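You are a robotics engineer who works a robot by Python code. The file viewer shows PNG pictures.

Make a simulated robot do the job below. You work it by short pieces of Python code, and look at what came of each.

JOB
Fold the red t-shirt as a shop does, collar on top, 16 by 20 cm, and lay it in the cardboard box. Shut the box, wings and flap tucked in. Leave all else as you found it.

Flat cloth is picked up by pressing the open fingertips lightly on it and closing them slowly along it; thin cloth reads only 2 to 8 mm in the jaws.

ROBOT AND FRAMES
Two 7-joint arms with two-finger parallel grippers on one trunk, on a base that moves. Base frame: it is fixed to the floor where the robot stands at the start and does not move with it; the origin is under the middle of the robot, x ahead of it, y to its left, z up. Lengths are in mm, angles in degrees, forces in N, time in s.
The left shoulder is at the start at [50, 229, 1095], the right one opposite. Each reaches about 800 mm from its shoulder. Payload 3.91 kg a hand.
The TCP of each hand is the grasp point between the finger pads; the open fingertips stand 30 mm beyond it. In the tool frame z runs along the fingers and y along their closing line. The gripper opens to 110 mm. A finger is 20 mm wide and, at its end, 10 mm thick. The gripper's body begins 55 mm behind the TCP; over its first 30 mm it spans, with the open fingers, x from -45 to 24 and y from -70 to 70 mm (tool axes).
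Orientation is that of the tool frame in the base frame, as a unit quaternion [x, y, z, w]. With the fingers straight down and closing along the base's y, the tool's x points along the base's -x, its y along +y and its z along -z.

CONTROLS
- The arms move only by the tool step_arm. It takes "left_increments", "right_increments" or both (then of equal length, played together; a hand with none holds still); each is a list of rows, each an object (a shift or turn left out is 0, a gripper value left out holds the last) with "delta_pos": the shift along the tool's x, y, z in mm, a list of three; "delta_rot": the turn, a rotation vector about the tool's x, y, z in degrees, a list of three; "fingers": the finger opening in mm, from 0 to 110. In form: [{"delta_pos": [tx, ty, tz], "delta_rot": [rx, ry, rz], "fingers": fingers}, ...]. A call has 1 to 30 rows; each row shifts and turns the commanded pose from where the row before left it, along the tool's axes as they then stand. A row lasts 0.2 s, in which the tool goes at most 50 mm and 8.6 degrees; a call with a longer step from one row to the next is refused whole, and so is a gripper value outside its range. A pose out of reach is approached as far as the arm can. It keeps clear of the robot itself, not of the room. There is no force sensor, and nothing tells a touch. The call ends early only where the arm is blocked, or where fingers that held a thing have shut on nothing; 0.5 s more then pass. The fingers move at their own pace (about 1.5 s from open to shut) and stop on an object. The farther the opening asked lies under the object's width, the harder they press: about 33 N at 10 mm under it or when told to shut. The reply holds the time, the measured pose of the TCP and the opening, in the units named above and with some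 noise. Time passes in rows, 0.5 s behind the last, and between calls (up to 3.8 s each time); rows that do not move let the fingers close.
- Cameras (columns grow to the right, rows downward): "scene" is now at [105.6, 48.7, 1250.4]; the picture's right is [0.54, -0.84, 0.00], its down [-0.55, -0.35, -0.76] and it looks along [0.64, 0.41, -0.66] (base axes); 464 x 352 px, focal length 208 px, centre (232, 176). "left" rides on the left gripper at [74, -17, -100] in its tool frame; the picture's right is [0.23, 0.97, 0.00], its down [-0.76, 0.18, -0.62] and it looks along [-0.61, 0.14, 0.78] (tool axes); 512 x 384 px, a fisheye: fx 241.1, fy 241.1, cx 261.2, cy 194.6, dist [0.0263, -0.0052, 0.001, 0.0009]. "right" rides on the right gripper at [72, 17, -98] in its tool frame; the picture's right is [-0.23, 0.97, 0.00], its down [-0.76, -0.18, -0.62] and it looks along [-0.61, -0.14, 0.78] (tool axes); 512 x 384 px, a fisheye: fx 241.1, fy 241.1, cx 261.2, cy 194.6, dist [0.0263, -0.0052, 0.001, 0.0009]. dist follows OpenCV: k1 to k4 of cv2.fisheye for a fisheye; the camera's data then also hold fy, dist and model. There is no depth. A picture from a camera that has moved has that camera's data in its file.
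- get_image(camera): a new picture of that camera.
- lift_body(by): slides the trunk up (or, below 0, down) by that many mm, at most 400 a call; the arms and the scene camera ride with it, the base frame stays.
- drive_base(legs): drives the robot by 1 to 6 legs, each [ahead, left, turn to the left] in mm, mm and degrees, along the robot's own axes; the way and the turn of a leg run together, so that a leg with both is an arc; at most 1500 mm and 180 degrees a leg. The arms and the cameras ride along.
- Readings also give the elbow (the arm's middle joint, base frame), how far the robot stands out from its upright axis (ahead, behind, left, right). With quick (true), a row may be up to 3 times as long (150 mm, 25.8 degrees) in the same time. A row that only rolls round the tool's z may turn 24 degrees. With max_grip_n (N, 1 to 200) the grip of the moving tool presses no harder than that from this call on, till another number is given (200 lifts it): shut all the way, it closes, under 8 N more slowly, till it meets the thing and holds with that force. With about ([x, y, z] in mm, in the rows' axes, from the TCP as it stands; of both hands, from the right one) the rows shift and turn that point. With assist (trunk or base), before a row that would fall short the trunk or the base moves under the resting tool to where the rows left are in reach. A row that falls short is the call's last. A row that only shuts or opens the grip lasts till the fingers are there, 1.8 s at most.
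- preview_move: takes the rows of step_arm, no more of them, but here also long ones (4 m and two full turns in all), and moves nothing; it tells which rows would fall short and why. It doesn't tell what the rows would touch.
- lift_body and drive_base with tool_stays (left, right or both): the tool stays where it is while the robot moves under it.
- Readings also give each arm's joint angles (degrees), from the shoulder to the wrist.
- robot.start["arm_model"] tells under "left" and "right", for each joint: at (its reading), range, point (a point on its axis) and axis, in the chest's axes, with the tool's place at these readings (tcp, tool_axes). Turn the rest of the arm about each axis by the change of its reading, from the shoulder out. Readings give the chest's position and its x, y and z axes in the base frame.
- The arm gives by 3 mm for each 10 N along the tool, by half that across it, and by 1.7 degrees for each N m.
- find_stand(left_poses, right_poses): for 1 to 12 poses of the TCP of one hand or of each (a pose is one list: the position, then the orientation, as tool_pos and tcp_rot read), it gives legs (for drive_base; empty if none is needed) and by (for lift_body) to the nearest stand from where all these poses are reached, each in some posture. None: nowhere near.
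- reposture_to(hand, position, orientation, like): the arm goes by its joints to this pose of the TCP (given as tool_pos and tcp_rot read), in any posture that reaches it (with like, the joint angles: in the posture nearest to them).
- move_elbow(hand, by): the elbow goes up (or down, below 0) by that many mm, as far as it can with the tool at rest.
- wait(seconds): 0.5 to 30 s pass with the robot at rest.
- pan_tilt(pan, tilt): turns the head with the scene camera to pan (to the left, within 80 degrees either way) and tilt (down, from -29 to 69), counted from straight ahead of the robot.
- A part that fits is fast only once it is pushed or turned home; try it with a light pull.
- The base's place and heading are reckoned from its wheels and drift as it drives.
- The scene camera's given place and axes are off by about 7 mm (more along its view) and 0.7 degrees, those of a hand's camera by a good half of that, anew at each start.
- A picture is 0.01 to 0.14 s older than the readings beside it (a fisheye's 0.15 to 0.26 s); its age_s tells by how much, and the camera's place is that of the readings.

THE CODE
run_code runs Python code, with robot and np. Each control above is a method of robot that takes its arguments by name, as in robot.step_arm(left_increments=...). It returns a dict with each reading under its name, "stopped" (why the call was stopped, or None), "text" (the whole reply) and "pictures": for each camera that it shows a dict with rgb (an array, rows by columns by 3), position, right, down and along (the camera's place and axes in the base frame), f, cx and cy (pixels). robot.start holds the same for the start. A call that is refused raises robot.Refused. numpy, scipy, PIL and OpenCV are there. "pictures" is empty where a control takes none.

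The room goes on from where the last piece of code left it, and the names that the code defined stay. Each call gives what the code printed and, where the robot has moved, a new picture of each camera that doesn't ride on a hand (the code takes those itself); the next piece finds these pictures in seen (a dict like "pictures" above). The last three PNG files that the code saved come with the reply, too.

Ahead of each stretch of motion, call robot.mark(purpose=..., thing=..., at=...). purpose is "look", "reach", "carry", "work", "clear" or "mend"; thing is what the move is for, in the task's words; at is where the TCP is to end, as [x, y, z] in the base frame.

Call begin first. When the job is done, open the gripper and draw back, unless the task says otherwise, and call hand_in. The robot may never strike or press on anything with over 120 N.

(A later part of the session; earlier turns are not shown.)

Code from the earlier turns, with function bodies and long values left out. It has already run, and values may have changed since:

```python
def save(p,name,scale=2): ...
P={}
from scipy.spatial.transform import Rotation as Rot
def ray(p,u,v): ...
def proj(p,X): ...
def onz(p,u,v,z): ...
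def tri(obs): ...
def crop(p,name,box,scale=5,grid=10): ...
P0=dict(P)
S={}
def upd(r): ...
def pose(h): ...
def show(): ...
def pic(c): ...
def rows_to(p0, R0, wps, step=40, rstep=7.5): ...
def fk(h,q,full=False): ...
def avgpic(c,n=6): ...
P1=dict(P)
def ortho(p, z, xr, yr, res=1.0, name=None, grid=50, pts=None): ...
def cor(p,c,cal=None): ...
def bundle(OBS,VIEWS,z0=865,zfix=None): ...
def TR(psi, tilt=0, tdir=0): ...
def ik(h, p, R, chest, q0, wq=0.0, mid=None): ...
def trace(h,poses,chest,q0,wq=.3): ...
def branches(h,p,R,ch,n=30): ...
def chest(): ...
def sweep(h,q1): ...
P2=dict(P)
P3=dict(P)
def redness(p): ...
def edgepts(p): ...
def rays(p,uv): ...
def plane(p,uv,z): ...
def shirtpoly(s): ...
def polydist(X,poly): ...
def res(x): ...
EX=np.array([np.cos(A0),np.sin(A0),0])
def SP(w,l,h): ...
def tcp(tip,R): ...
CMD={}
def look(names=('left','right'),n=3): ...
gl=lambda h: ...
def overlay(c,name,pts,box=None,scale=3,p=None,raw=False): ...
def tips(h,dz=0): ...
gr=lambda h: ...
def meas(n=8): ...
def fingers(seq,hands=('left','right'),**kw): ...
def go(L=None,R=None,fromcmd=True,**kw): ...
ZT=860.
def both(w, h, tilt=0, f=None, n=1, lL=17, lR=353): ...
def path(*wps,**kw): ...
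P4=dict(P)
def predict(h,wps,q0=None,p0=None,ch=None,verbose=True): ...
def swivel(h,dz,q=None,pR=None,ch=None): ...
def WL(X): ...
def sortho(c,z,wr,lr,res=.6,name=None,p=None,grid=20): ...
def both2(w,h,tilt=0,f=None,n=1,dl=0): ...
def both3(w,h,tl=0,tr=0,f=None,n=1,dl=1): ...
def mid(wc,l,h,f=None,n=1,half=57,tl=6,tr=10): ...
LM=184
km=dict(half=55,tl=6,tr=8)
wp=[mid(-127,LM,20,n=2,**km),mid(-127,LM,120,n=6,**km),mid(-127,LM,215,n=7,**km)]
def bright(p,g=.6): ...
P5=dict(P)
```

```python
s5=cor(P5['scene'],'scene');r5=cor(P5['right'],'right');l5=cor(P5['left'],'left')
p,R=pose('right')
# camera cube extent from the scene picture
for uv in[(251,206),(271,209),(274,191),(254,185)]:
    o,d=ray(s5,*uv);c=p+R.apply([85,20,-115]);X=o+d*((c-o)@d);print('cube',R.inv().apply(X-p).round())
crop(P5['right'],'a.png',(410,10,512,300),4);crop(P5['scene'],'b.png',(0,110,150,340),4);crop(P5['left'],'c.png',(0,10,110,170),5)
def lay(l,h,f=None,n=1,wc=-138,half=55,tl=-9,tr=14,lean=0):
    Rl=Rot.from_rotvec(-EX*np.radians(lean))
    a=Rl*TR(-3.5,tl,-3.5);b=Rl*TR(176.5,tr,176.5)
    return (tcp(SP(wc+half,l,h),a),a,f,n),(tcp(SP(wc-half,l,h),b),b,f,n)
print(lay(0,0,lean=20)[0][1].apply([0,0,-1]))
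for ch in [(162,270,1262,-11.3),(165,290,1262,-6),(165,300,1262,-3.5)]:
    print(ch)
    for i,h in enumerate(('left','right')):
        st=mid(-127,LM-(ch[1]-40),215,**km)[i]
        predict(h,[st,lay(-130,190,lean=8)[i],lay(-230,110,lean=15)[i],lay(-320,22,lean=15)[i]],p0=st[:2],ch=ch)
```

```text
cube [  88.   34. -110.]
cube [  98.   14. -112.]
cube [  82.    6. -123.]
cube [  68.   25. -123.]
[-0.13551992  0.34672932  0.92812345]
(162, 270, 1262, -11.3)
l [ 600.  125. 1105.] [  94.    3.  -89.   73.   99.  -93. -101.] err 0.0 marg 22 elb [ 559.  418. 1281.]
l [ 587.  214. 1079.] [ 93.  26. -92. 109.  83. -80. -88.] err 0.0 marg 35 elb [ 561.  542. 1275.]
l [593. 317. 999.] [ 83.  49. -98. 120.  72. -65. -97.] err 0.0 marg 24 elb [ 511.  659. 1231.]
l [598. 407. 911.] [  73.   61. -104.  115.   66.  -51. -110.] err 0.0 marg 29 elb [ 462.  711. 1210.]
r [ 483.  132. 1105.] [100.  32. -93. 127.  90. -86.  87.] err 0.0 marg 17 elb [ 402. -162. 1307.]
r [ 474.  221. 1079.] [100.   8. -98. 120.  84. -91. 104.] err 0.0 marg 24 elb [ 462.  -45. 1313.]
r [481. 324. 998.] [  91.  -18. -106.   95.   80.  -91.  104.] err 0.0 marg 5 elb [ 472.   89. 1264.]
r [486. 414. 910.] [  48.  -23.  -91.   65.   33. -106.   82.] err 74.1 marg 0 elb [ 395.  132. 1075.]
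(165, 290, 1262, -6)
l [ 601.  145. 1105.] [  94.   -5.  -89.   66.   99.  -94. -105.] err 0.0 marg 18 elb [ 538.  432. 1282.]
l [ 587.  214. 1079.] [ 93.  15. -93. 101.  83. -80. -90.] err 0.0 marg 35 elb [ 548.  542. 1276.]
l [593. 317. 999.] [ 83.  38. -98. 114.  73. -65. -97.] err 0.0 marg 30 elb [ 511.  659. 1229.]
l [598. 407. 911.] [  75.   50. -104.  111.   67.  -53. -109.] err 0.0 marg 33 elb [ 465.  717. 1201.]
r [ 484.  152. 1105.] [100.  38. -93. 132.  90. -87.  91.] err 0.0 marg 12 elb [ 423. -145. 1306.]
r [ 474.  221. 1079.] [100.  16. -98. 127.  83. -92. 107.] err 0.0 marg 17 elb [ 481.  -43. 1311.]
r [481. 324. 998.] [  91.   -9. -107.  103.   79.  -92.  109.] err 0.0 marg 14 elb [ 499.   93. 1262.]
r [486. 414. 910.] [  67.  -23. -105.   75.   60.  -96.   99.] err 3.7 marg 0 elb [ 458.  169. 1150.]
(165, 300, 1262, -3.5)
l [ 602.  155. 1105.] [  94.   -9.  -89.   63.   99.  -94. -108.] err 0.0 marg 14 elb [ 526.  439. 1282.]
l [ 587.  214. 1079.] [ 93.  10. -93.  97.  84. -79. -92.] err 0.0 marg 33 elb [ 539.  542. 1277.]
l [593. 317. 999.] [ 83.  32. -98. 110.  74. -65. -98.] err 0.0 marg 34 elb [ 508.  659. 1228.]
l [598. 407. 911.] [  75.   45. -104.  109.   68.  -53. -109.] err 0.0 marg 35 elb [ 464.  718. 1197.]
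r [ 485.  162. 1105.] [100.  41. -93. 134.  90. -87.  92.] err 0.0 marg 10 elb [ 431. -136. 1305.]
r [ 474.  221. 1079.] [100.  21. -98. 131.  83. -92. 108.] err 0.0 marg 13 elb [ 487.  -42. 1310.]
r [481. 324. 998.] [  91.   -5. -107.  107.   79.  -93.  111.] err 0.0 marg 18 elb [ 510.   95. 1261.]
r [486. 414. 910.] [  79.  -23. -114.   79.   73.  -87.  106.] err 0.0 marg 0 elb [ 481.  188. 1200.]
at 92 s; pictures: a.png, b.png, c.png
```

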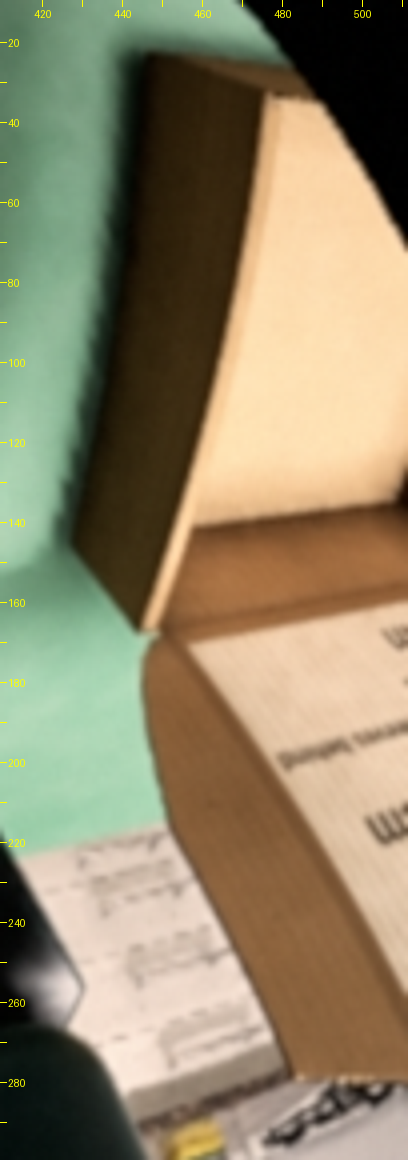

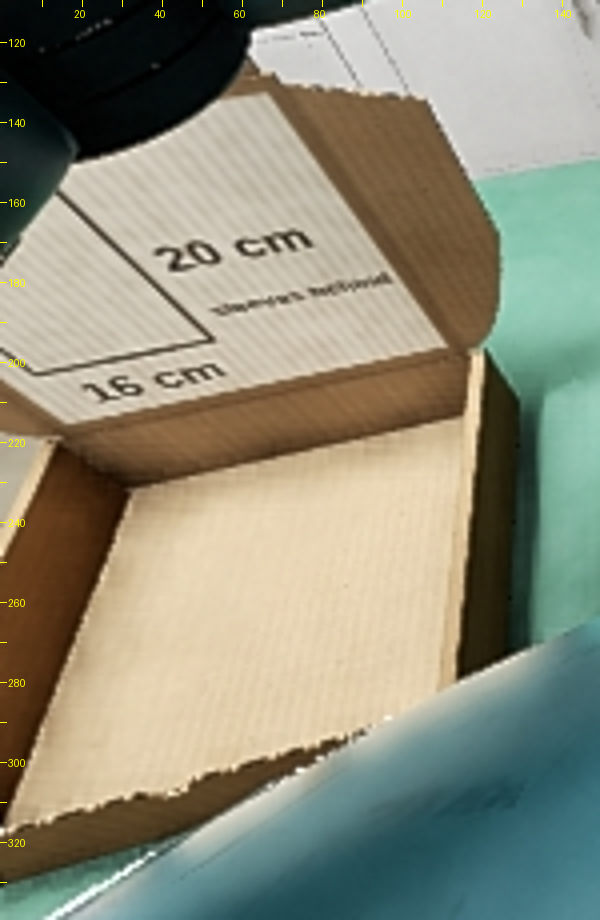

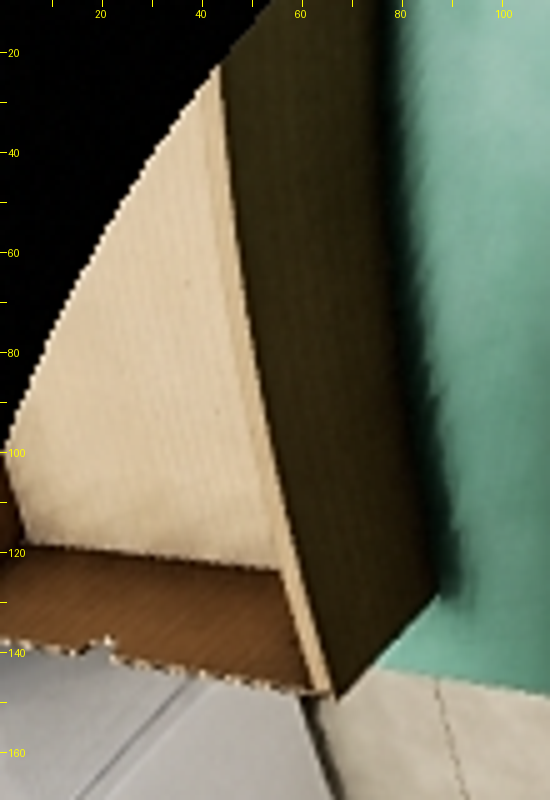

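```python
s4=cor(P4['scene'],'scene');s0=cor(P0['scene'],'scene');s2=cor(P2['scene'],'scene');s3=cor(P3['scene'],'scene');r0=cor(P0['right'],'right')
def T(name,*obs):
    X,e=tri(list(obs));wl=WL(X);print(name,'w %.0f l %.0f h %.0f'%(wl[0],wl[1],X[2]-ZT),e);return X
T('wingR top',(s5,106,134.5),(s4,138,119),(r5,482,279))
T('wingR mid',(s5,124,169),(s4,150.5,152),(r5,451,215))
T('cardBR',(s5,111,196.5),(s4,136,178),(r5,456,170),(s2,144,149))
T('cardTR',(s5,66.5,133),(s4,104.5,114),(s0,304,47.5))
T('cardBL',(s5,15.5,215),(s4,54,186.5),(s0,229.3,109.5),(r0,457.5,261),(s2,75,152))
T('cardTL',(s0,228.3,39.3),(r0,495.5,339.5))
T('BR top',(s5,118.5,197),(s4,142.5,180),(r5,446,167))
T('FR top',(r5,476,32.5),(l5,67,149.5),(s4,130,258.5))
T('BL floor',(s5,32,231.5),(s4,65,203),(s0,226.5,129),(r0,447.5,238))
T('FL top',(s4,1,277),(s0,176,139),(r0,502,174.7),(s2,31.5,216.7))
T('flap TR',(s0,307,13),(s2,106.5,60),(s3,89,87))
T('flap TL',(s0,229.5,11),(s2,11.5,62))
T('wingL top',(s0,211.8,44),(cor(P1['right'],'right'),482,263))
T('lid TL',(s0,228,35.7),(cor(P1['right'],'right'),469,277))
print(WL(onz(l5,4.5,118,ZT+3)),WL(onz(r5,509,135,ZT+3)))
```

```text
wingR top w 12 l -66 h 274 [0.2, 1.0, 1.2]
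wingR mid w 17 l -70 h 164 [0.7, 2.5, 1.9]
cardBR w 10 l -134 h 81 [0.5, 1.1, 0.4, 1.6]
cardTR w 15 l -134 h 290 [0.4, 0.8, 0.9]
cardBL w 16 l -364 h 79 [2.0, 1.3, 0.8, 0.4, 2.3]
cardTL w 9 l -358 h 292 [1.2, 1.2]
BR top w 14 l -121 h 65 [1.3, 0.4, 0.9]
FR top w -228 l -113 h 70 [0.6, 2.9, 2.4]
BL floor w 12 l -374 h 3 [0.5, 1.2, 3.7, 3.8]
FL top w -225 l -381 h 68 [1.0, 0.2, 0.8, 1.3]
flap TR w 14 l -138 h 355 [4.4, 3.0, 3.3]
flap TL w 36 l -371 h 353 [1.7, 1.7]
wingL top w 23 l -436 h 272 [2.3, 2.3]
lid TL w 14 l -366 h 300 [2.4, 2.4]
[-226.47247645 -367.15521528] [  12.24510244 -380.24905768]
at 92 s; pictures: none, as the robot has not moved
```

```python
kl=dict(tl=-11,tr=16)
wpA=[lay(LM-8,212,wc=-138,n=5,**kl)]
path(*wpA,preview=True)
def ride(pR,c0,c1):
    Rz=Rot.from_euler('z',c1[3]-c0[3],degrees=True);return np.r_[c1[:2],0]+Rz.apply(pR[0]-np.r_[c0[:2],0]),Rz*pR[1]
c0=chest()
for ch in [(166,340,1262,-11.3),(162,320,1262,-7),(162,325,1262,-8)]:
    print(ch);ch=np.array(ch,float)
    for i,h in enumerate(('left','right')):
        q=predict(h,[wpA[0][i]],verbose=False);st=ride(wpA[0][i],c0,ch);print(WL(st[0]).round())
        predict(h,[lay(-200,175,lean=6,wc=-132,**kl)[i],lay(-260,110,lean=12,wc=-130,**kl)[i],lay(-322,25,lean=14,wc=-130,**kl)[i]],q0=q,p0=st,ch=ch)
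```

```text
5 rows: every row is in reach
(166, 340, 1262, -11.3)
[ -90. -125.]
l [ 596.  282. 1064.] [ 93.  24. -96. 108.  80. -79. -86.] err 0.0 marg 36 elb [ 566.  604. 1276.]
l [602. 345. 999.] [  85.   39. -100.  115.   70.  -67.  -90.] err 0.0 marg 29 elb [ 543.  680. 1238.]
l [605. 408. 914.] [  76.   49. -106.  114.   60.  -54.  -96.] err 0.0 marg 30 elb [ 511.  729. 1204.]
[-202. -125.]
r [ 483.  289. 1064.] [ 97.   9. -99. 121.  78. -89. 104.] err 0.0 marg 23 elb [ 466.   18. 1299.]
r [489. 352. 998.] [  91.   -8. -106.  105.   74.  -90.  106.] err 0.0 marg 15 elb [ 481.  108. 1262.]
r [493. 415. 913.] [  80.  -23. -115.   84.   70.  -85.  103.] err 0.0 marg 0 elb [ 465.  185. 1205.]
(162, 320, 1262, -7)
[ -85. -137.]
l [ 596.  282. 1064.] [ 93.  22. -96. 106.  81. -79. -91.] err 0.0 marg 36 elb [ 544.  603. 1275.]
l [602. 345. 999.] [  85.   37. -100.  113.   72.  -67.  -95.] err 0.0 marg 31 elb [ 518.  677. 1237.]
l [605. 408. 914.] [  76.   46. -105.  110.   64.  -54. -103.] err 0.0 marg 34 elb [ 485.  722. 1202.]
[-198. -128.]
r [ 483.  289. 1064.] [ 97.   9. -99. 121.  79. -90. 108.] err 0.0 marg 23 elb [ 485.   20. 1299.]
r [489. 352. 998.] [  91.   -8. -106.  104.   75.  -90.  108.] err 0.0 marg 15 elb [ 494.  110. 1261.]
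r [493. 415. 913.] [  80.  -22. -115.   82.   71.  -85.  104.] err 0.0 marg 1 elb [ 473.  186. 1205.]
(162, 325, 1262, -8)
[ -87. -134.]
l [ 596.  282. 1064.] [ 93.  23. -96. 106.  80. -79. -90.] err 0.0 marg 36 elb [ 548.  603. 1275.]
l [602. 345. 999.] [  85.   37. -100.  113.   71.  -67.  -94.] err 0.0 marg 31 elb [ 523.  678. 1237.]
l [605. 408. 914.] [  76.   47. -105.  111.   63.  -54. -101.] err 0.0 marg 33 elb [ 490.  724. 1202.]
[-200. -128.]
r [ 483.  289. 1064.] [ 97.   9. -99. 121.  79. -90. 107.] err 0.0 marg 23 elb [ 480.   19. 1299.]
r [489. 352. 998.] [  91.   -8. -106.  104.   75.  -90.  108.] err 0.0 marg 15 elb [ 490.  109. 1261.]
r [493. 415. 913.] [  80.  -22. -115.   82.   71.  -85.  104.] err 0.0 marg 1 elb [ 470.  185. 1205.]
at 92 s; pictures: scene
```

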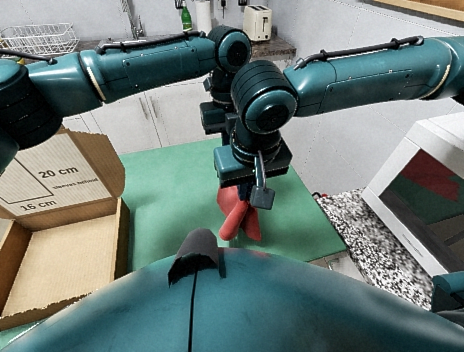

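```python
print('left wall',onz(cor(P0['left'],'left'),465,128,0),onz(cor(P0['left'],'left'),405,218,0))
wpA=[lay(LM-8,205,wc=-137,n=6,**kl)]
robot.mark(purpose='carry',thing='red t-shirt',at=lay(-160,205,wc=-138,**kl)[0][0].round().tolist())
path(*wpA)
look(('scene','left','right'))
```

```text
left wall [ 336.02003549 1745.73968206    0.        ] [1096.27939221 1729.59016148    0.        ]
left at [ 567.5  -96.1 1094.8] err [-0.1 -0.5  0.4] rot [-0.   0.1  0. ] grip 7.1 q [97.0, 6.0, -94.0, 92.0, 86.0, -87.0, -86.0] elb [547.0, 206.0, 1299.0]
right at [ 455.5  -88.8 1093.2] err [ 0.2 -0.1 -0.6] rot [ 0.1  0.2 -0.2] grip 7.6 q [99.0, 30.0, -95.0, 134.0, 80.0, -86.0, 97.0] elb [395.0, -385.0, 1306.0]
at 94 s; pictures: scene, scene.png, left.png, right.png
```

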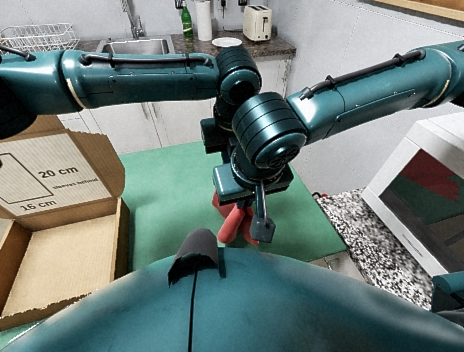

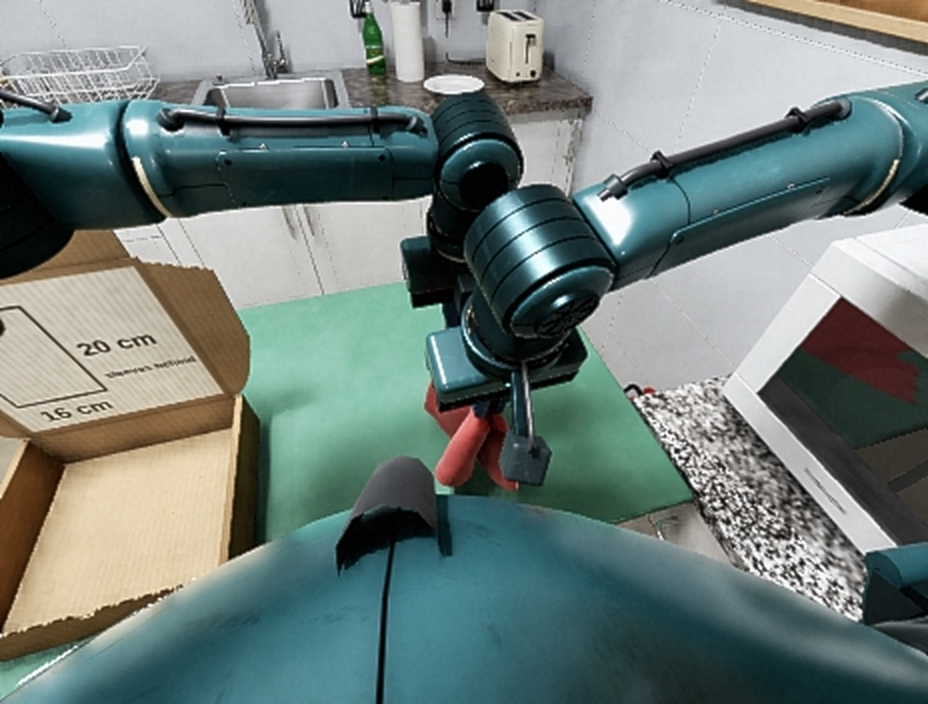

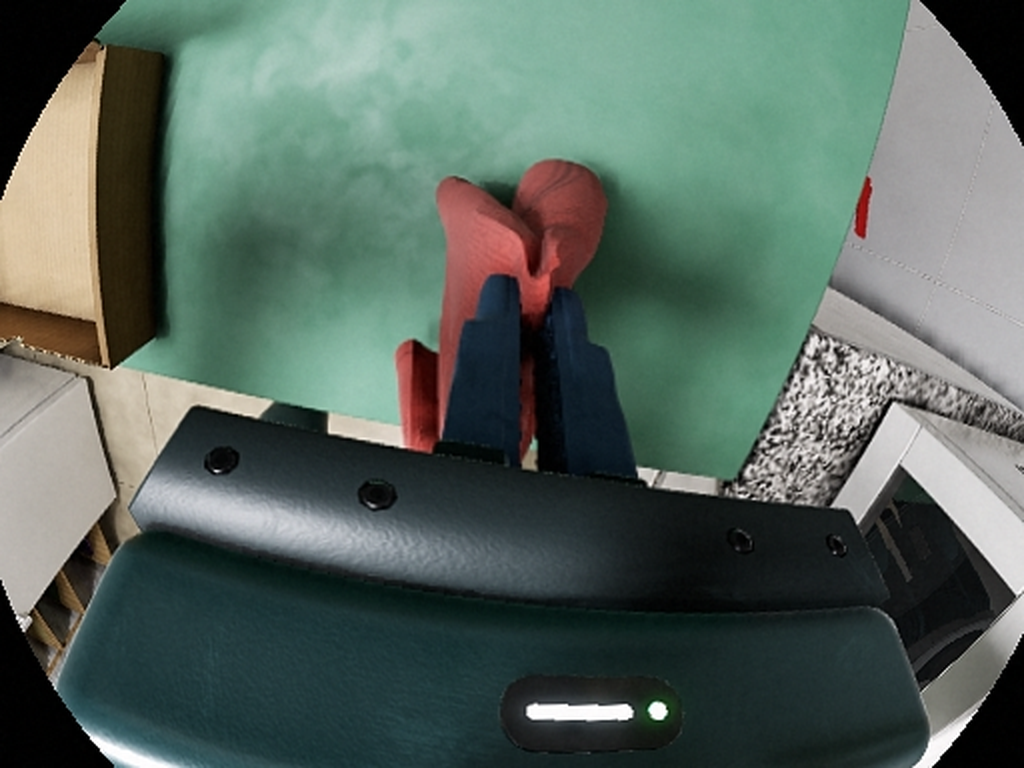

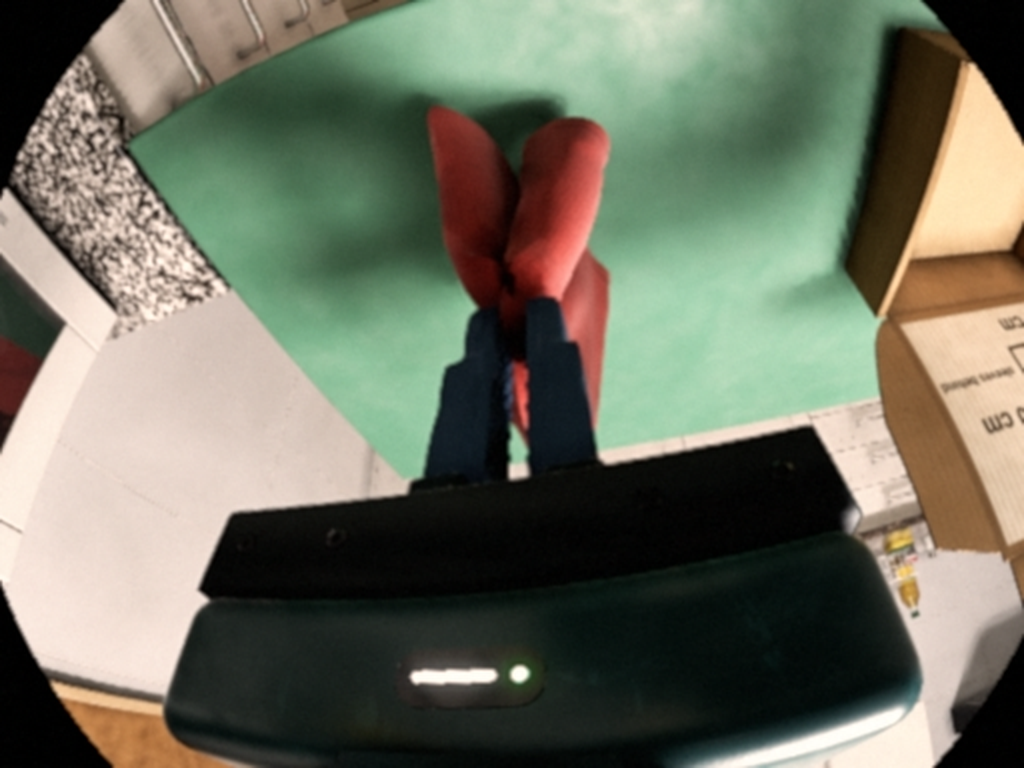

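```python
upd(robot.drive_base(legs=[[-43,330,0]]));show()
CMD['left']=pose('left');CMD['right']=pose('right')
for h in('left','right'):
    p,R=pose(h);print(h,WL(p+R.apply([0,0,30])).round())
look(('scene','left','right'))
```

```text
STOPPED stopped in leg 1: the robot was blocked (the scanner: something stands in the base's way); the commanded pose is now the measured one
left [587.4, 194.8, 1094.7] [0.995, -0.03, 0.095, 0.004] 7.1 [96.9, 5.9, -94.2, 91.7, 85.9, -86.9, -86.3] elb [567.1, 497.1, 1298.0]
right [475.6, 202.0, 1093.0] [0.032, 0.99, -0.004, 0.14] 7.6 [99.4, 30.3, -95.4, 134.4, 79.2, -85.7, 97.4] elb [414.0, -94.1, 1306.0]
t 101.2 chest [168.2, 330.7, 1262.3] base [166.3, 329.3, -11.3]
left [ -80. -115.]
right [-189. -115.]
at 101 s; pictures: scene, scene.png, left.png, right.png
```

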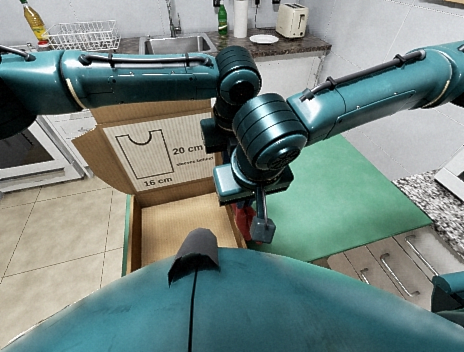

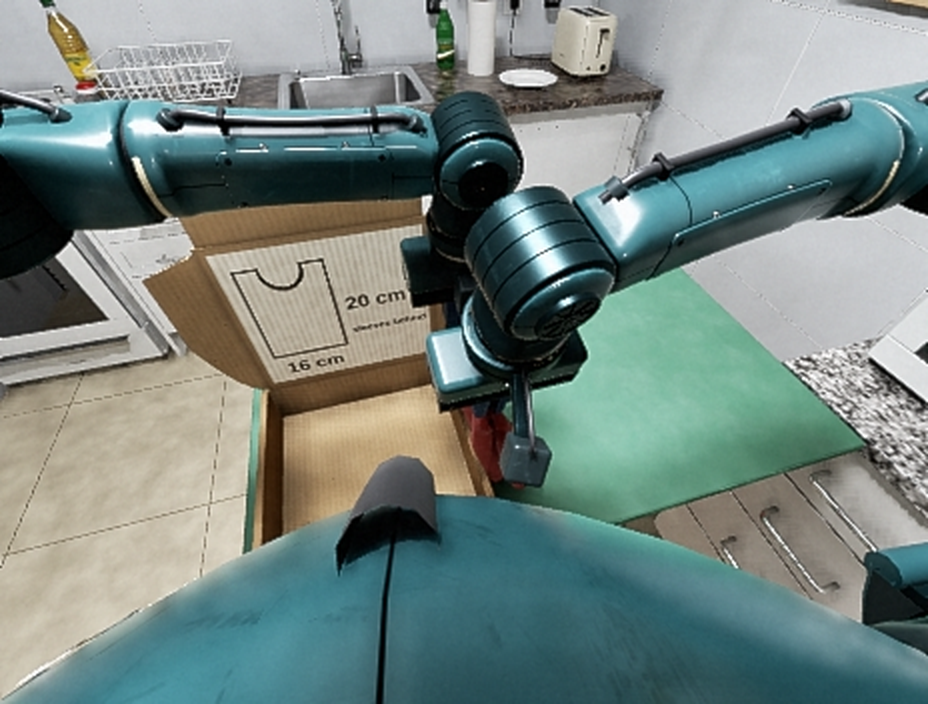

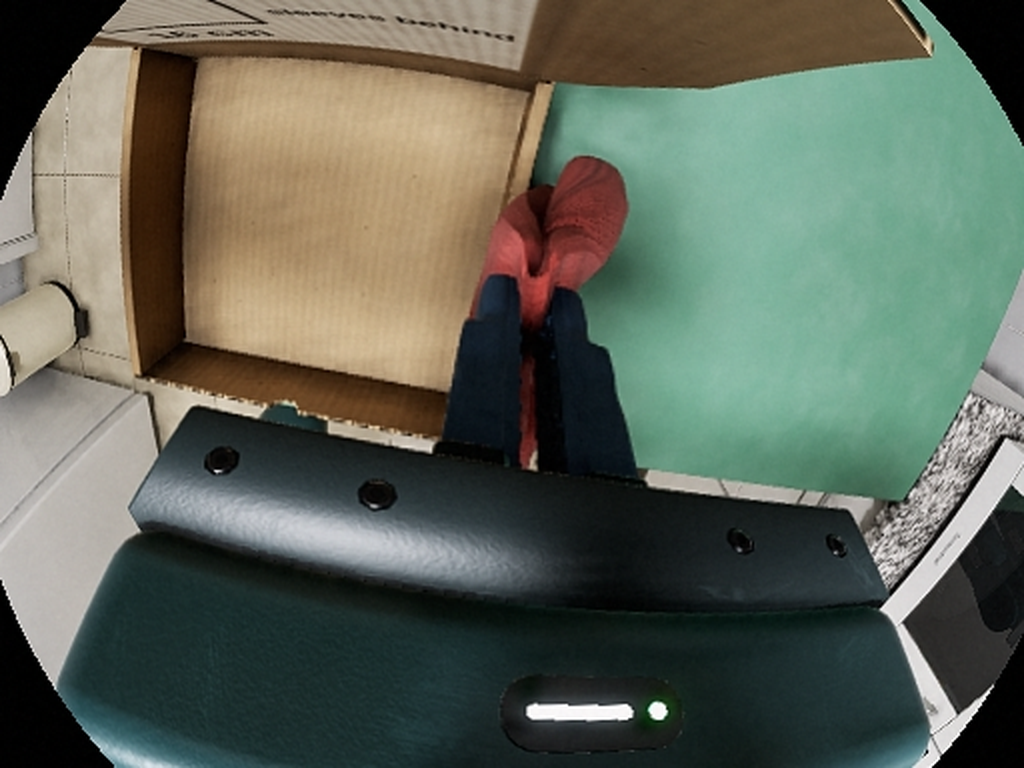

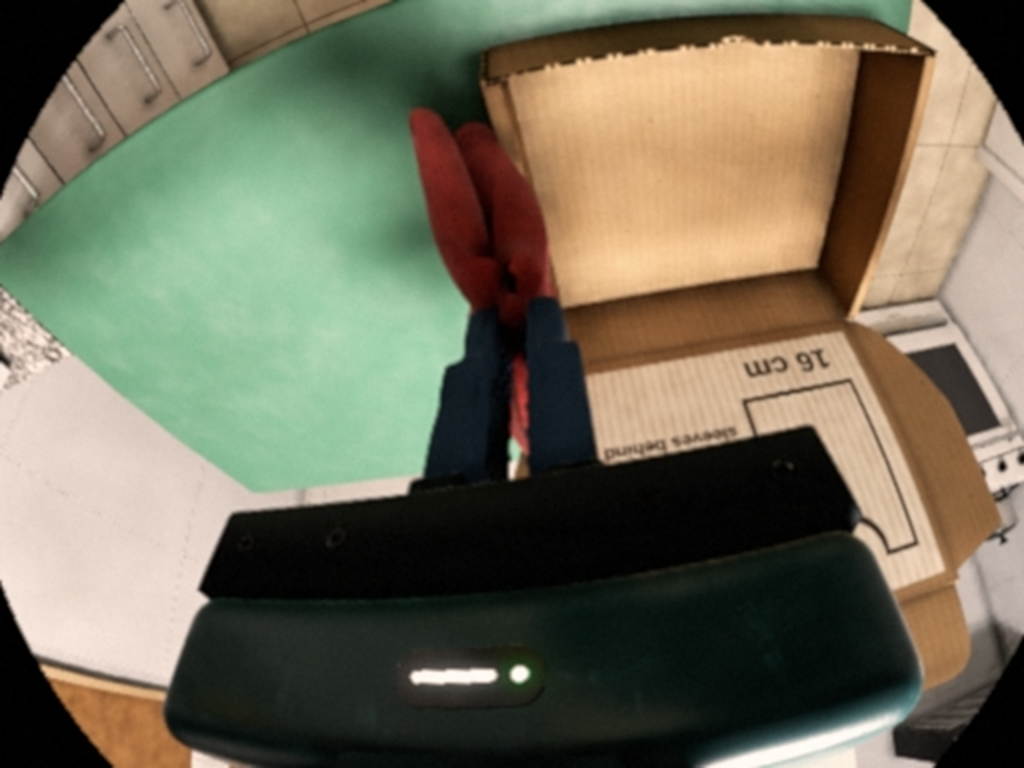

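```python
P6=dict(P)
l6=cor(P['left'],'left');r6=cor(P['right'],'right');s6=cor(P['scene'],'scene')
crop(P['left'],'a.png',(50,0,330,240),4);crop(P['right'],'b.png',(200,0,512,350),3)
T('FL top',(l6,66,188.5),(r6,467.5,26))
T('BL top',(l6,66,23.5),(r6,428,158),(s6,131.5,195))
T('FL floor',(l6,92,170),(r6,430,27))
T('BL floor',(l6,98,29),(r6,408.5,134),(s6,141,208))
print('FR top',WL(onz(r6,240,41,ZT+67)),'BR top',WL(onz(l6,276,41,ZT+66)))
wp=[lay(-160,190,lean=3,wc=-133,n=3,**kl),lay(-200,165,lean=6,wc=-131,n=3,**kl),lay(-245,120,lean=10,wc=-130,n=4,**kl),lay(-280,70,lean=13,wc=-130,n=4,**kl),lay(-305,36,lean=14,wc=-130,n=4,**kl),lay(-325,24,lean=14,wc=-130,n=3,**kl)]
predict('right',[w[1] for w in wp]);predict('left',[w[0] for w in wp]);path(*wp,preview=True)
```

```text
FL top w -227 l -376 h 73 [0.1, 0.1]
BL top w 3 l -374 h 76 [1.0, 1.8, 1.7]
FL floor w -209 l -349 h 34 [0.0, 0.0]
BL floor w 3 l -367 h 11 [1.9, 0.6, 1.4]
FR top [-226.0633896  -111.78981723] BR top [   5.25404233 -114.2840525 ]
r [ 480.  248. 1079.] [ 98.  18. -97. 128.  78. -88. 103.] err 0.0 marg 16 elb [ 450.  -36. 1303.]
r [ 484.  289. 1054.] [  96.    7. -100.  120.   77.  -89.  105.] err 0.0 marg 24 elb [ 472.   19. 1291.]
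r [ 488.  336. 1008.] [  91.   -5. -105.  108.   74.  -89.  107.] err 0.0 marg 18 elb [ 483.   84. 1265.]
r [490. 372. 958.] [  86.  -15. -110.   96.   71.  -88.  106.] err 0.0 marg 8 elb [ 479.  135. 1234.]
r [492. 398. 924.] [  81.  -21. -114.   87.   70.  -86.  104.] err 0.0 marg 2 elb [ 471.  167. 1211.]
r [493. 418. 912.] [  75.  -23. -112.   81.   65.  -89.  101.] err 0.2 marg 0 elb [ 461.  180. 1182.]
l [ 592.  241. 1079.] [ 95.  16. -95. 102.  83. -83. -85.] err 0.0 marg 32 elb [ 572.  552. 1288.]
l [ 597.  282. 1054.] [ 93.  26. -97. 109.  79. -78. -86.] err 0.0 marg 35 elb [ 567.  603. 1273.]
l [ 601.  329. 1009.] [  87.   36. -100.  115.   72.  -70.  -89.] err 0.0 marg 29 elb [ 551.  659. 1246.]
l [603. 366. 959.] [  81.   44. -104.  116.   65.  -61.  -92.] err 0.0 marg 28 elb [ 530.  697. 1222.]
l [604. 391. 925.] [  78.   48. -106.  115.   61.  -56.  -95.] err 0.0 marg 29 elb [ 517.  715. 1209.]
l [606. 411. 913.] [  77.   51. -107.  115.   60.  -53.  -97.] err 0.0 marg 29 elb [ 507.  729. 1207.]
21 rows: every row is in reach
at 101 s; pictures: scene, a.png, b.png
```

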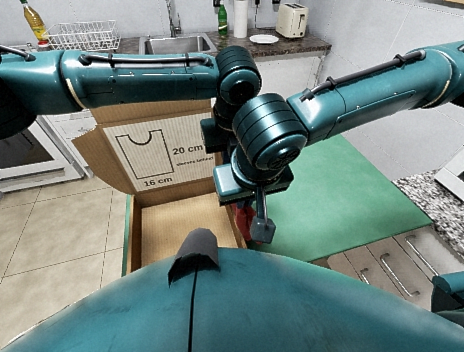

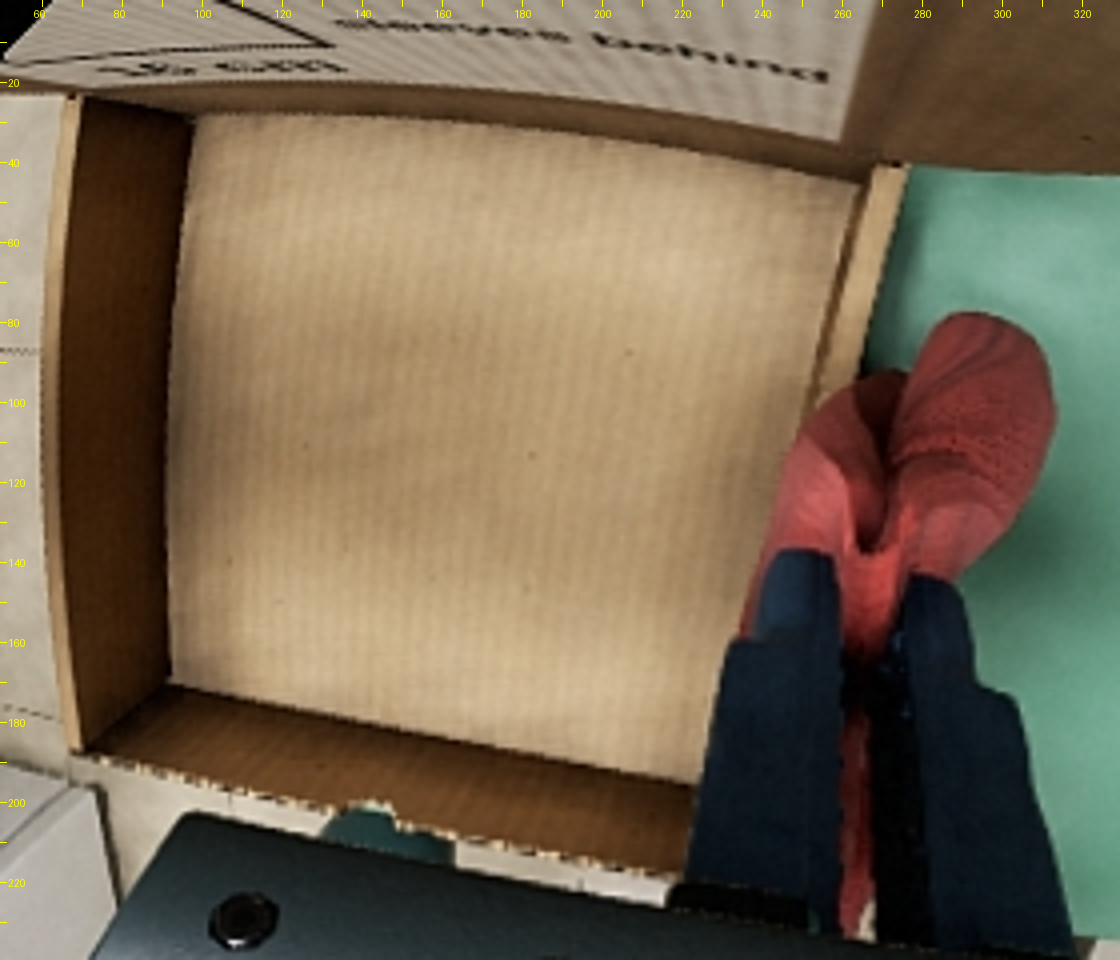

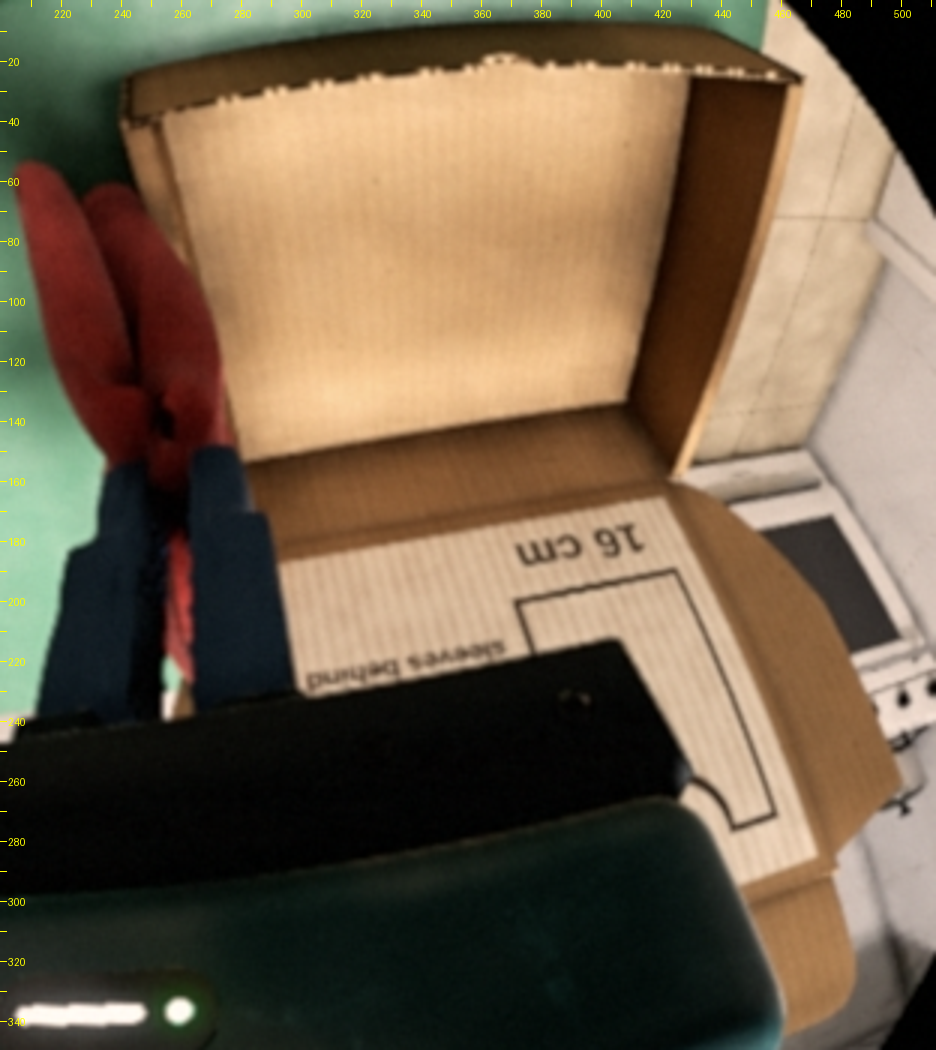

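```python
wp=[lay(-160,188,lean=3,wc=-134,n=3,**kl),lay(-200,160,lean=6,wc=-134,n=3,**kl),lay(-240,118,lean=10,wc=-133,n=4,**kl),lay(-262,85,lean=12,wc=-133,n=3,**kl)]
robot.mark(purpose='carry',thing='red t-shirt',at=lay(-320,24,lean=14,wc=-133,**kl)[0][0].round().tolist())
path(*wp)
look(('scene','left','right'))
```

```text
left at [599.1 347.9 974.6] err [0.4 0.5 0.8] rot [ 0.1  0.1 -0.2] grip 7.1 q [83.0, 40.0, -103.0, 116.0, 67.0, -64.0, -90.0] elb [540.0, 679.0, 1229.0]
right at [486.4 353.5 972.9] err [ 0.  -0.7 -0.3] rot [ 0.2 -0.3  0.1] grip 7.4 q [88.0, -11.0, -109.0, 103.0, 71.0, -88.0, 107.0] elb [482.0, 112.0, 1245.0]
at 104 s; pictures: scene, scene.png, left.png, right.png
```

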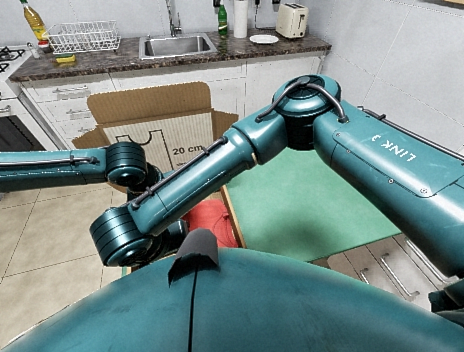

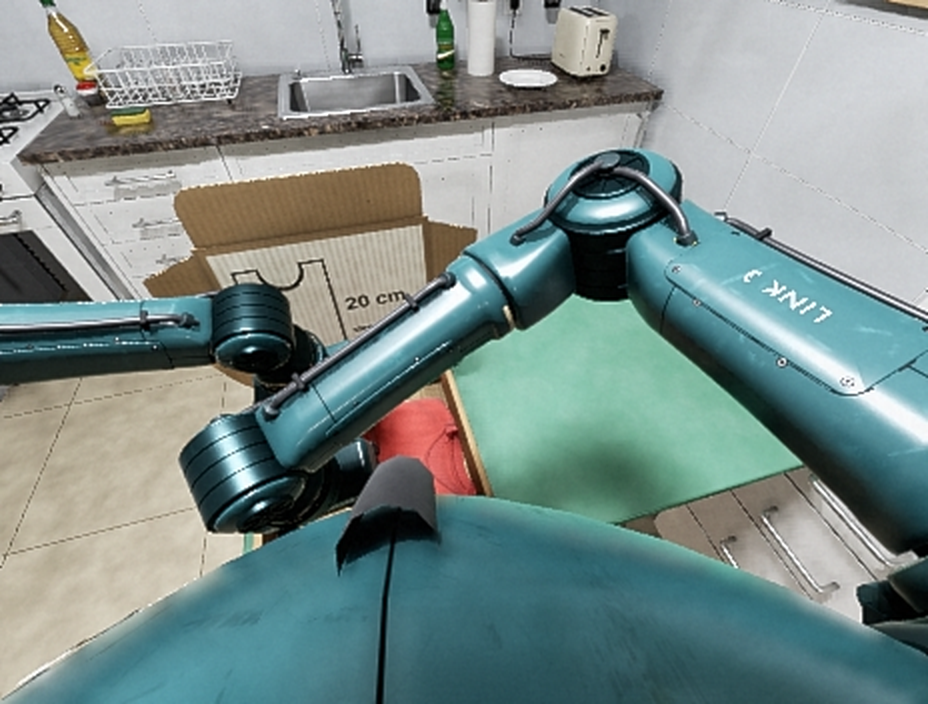

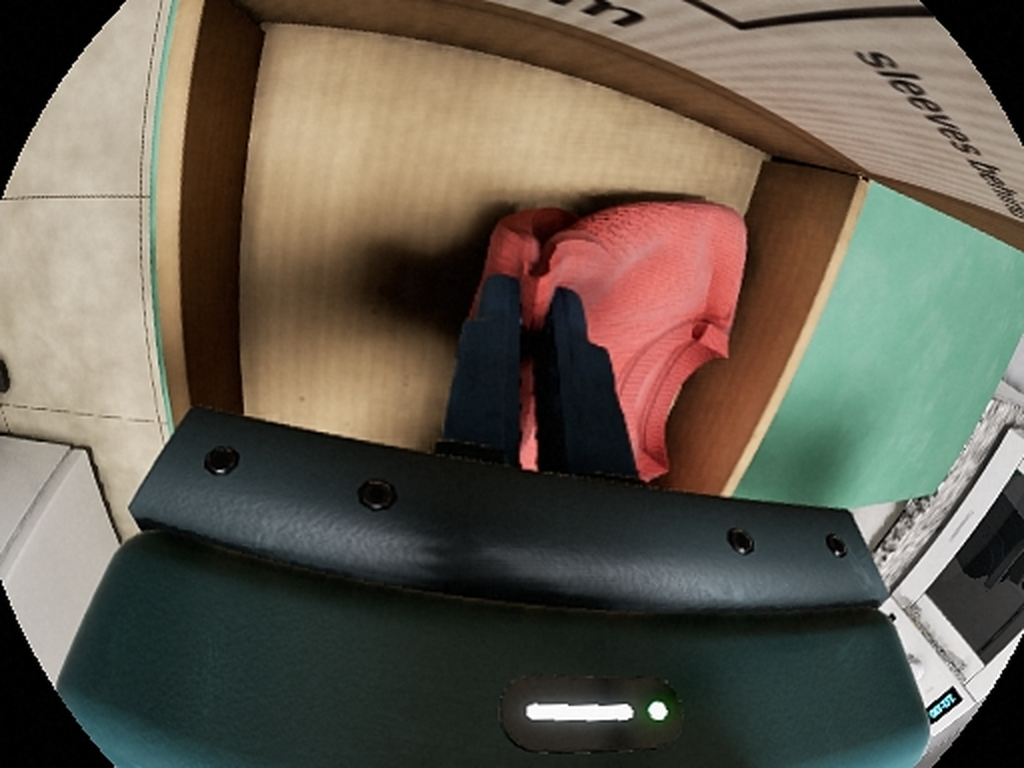

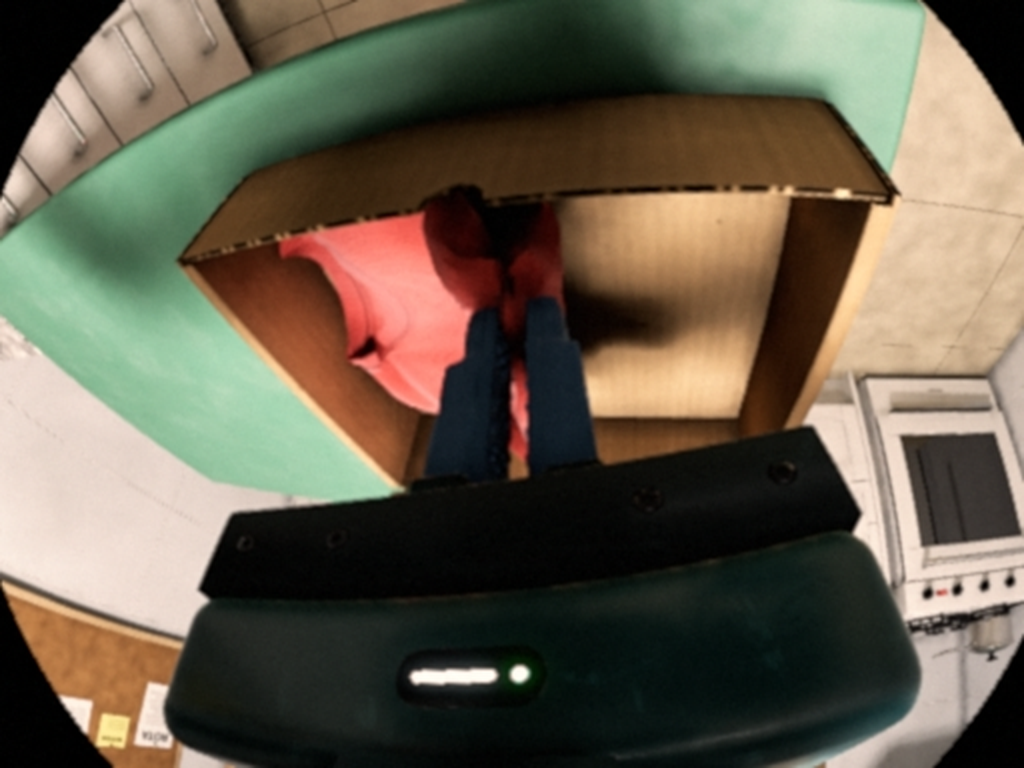

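```python
wp=[lay(-292,58,lean=13,wc=-131,n=3,**kl),lay(-314,35,lean=15,wc=-130,n=3,**kl),lay(-324,26,lean=15,wc=-130,n=2,**kl)]
path(*wp)
look(('scene','left','right'))
```

```text
left at [605.6 410.9 914.9] err [0.  0.3 0.5] rot [ 0.1  0.1 -0.2] grip 7.1 q [76.0, 51.0, -107.0, 115.0, 61.0, -52.0, -98.0] elb [505.0, 732.0, 1208.0]
right at [493.2 417.  913.6] err [-0.  -0.3 -0.3] rot [ 0.2  0.1 -0.1] grip 7.4 q [74.0, -23.0, -111.0, 81.0, 64.0, -92.0, 100.0] elb [459.0, 180.0, 1177.0]
at 106 s; pictures: scene, scene.png, left.png, right.png
```

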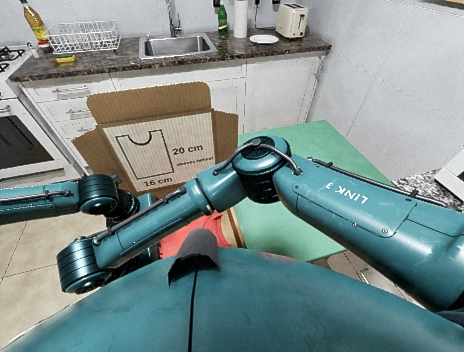

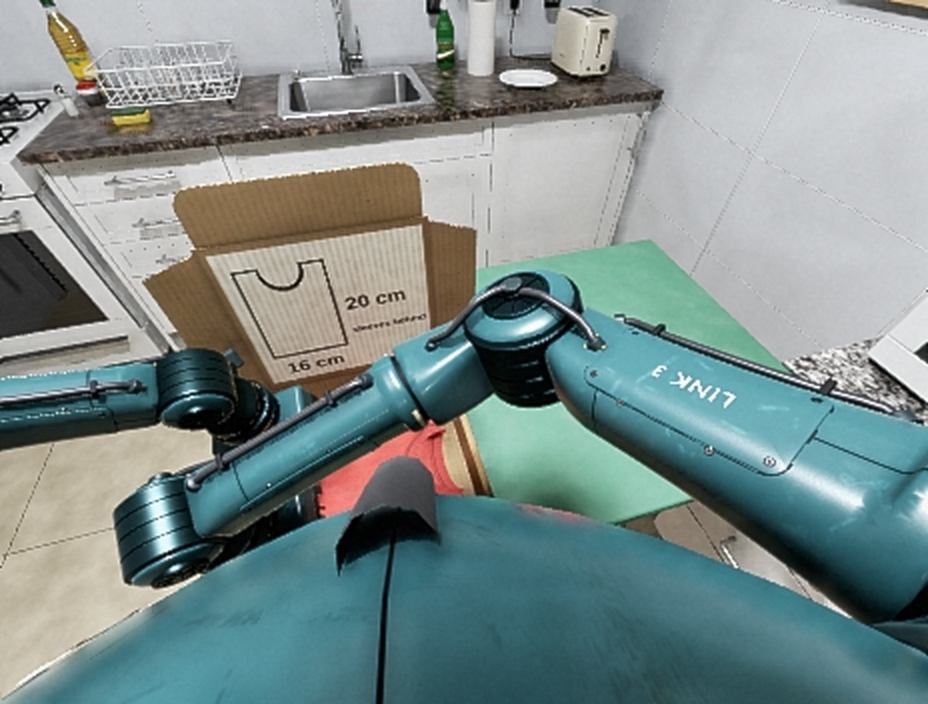

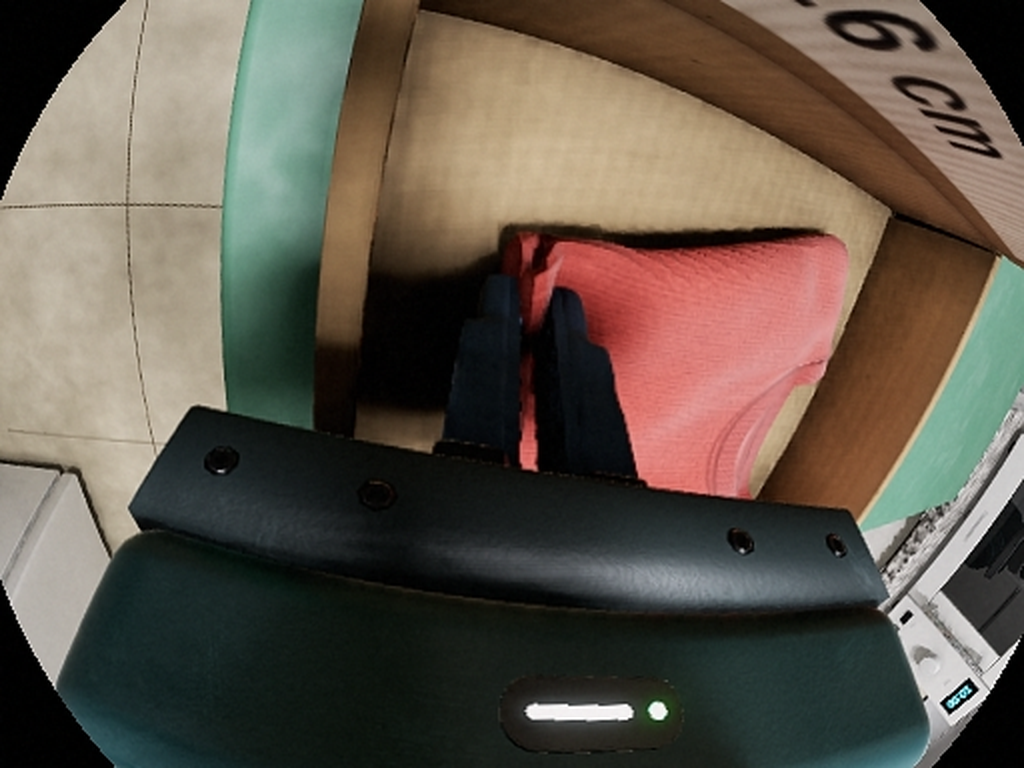

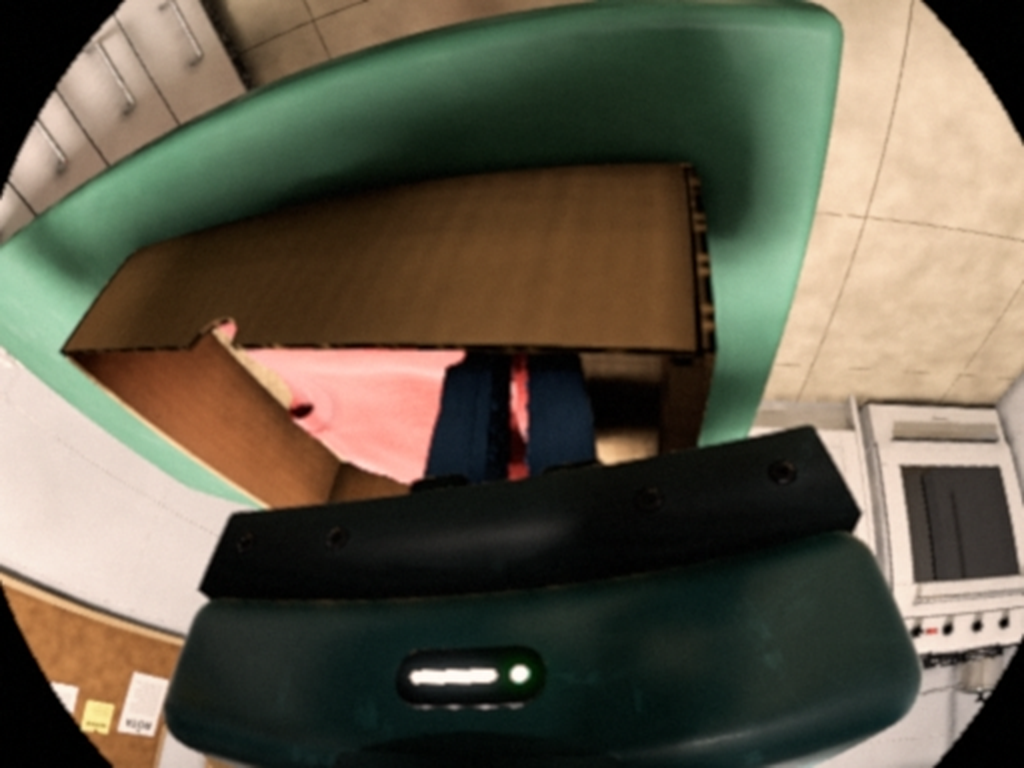

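```python
def ax(w,d,f,n):  # back along each tool's axis
    return tuple((x[0]-d*x[1].apply([0,0,1]),x[1],f,n) for x in w)
e=wp[-1]
wp2=[ax(e,3,18,2),ax(e,10,27,2),ax(e,45,30,3)]
a=TR(20,12,130);b=TR(195,14,200)
wp2.append(((tcp(SP(-105,-370,150),a),a,30,4),(tcp(SP(-185,-270,150),b),b,30,4)))
a=TR(65,20,95);b=TR(245,20,260)
wp2.append(((tcp(SP(-85,-400,255),a),a,30,5),(tcp(SP(-120,-130,255),b),b,30,5)))
predict('right',[w[1] for w in wp2]);predict('left',[w[0] for w in wp2]);path(*wp2,preview=True)
```

```text
r [492. 418. 917.] [  73.  -23. -110.   81.   64.  -92.  100.] err 0.0 marg 0 elb [ 459.  180. 1176.]
r [491. 420. 923.] [  73.  -23. -109.   81.   63.  -94.  100.] err 0.2 marg 0 elb [ 459.  180. 1177.]
r [482. 429. 956.] [  71.  -23. -102.   84.   60. -102.   99.] err 1.0 marg 0 elb [ 456.  182. 1168.]
r [ 491.  353. 1039.] [ 78.   3. -88. 114.  66. -92.  82.] err 0.0 marg 23 elb [ 471.   39. 1198.]
r [ 552.  202. 1143.] [ 84.  35. -72. 112.  96. -86.   0.] err 0.0 marg 29 elb [ 399. -115. 1242.]
l [605. 411. 917.] [  77.   52. -107.  115.   61.  -53.  -98.] err 0.0 marg 29 elb [ 504.  733. 1209.]
l [604. 413. 924.] [  77.   52. -107.  116.   61.  -53.  -98.] err 0.0 marg 28 elb [ 502.  736. 1212.]
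l [598. 423. 957.] [  81.   56. -105.  121.   65.  -57.  -99.] err 0.0 marg 23 elb [ 493.  751. 1228.]
l [ 580.  455. 1039.] [ 91.  62. -99. 129.  79. -73. -81.] err 0.0 marg 15 elb [ 474.  773. 1262.]
l [ 605.  489. 1143.] [100.  71. -89. 119. 106. -79. -55.] err 0.0 marg 25 elb [ 435.  803. 1283.]
18 rows: every row is in reach
at 106 s; pictures: scene
```

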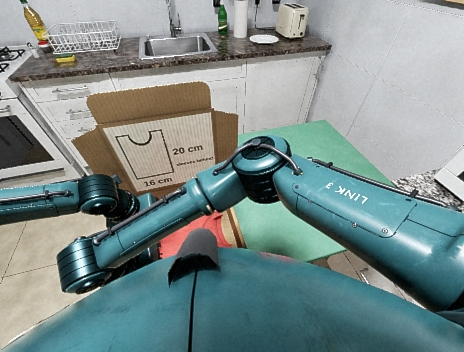

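```python
robot.mark(purpose='clear',thing='red t-shirt',at=wp2[3][0][0].round().tolist())
path(*wp2[:4])
look(('left','right'));P7=dict(P)
robot.mark(purpose='reach',thing='cardboard box wings',at=wp2[4][0][0].round().tolist())
```

```text
left at [ 580.   456.3 1039.9] err [0.3 1.1 0.6] rot [-0.   0.  -0.1] grip 29.8 q [90.0, 62.0, -98.0, 128.0, 79.0, -73.0, -81.0] elb [473.0, 774.0, 1260.0]
right at [ 490.5  353.4 1039.1] err [-0.4  0.4 -0. ] rot [-0.  -0.1  0.2] grip 30.4 q [80.0, 3.0, -90.0, 114.0, 67.0, -91.0, 83.0] elb [473.0, 38.0, 1209.0]
at 109 s; pictures: scene, left.png, right.png
```

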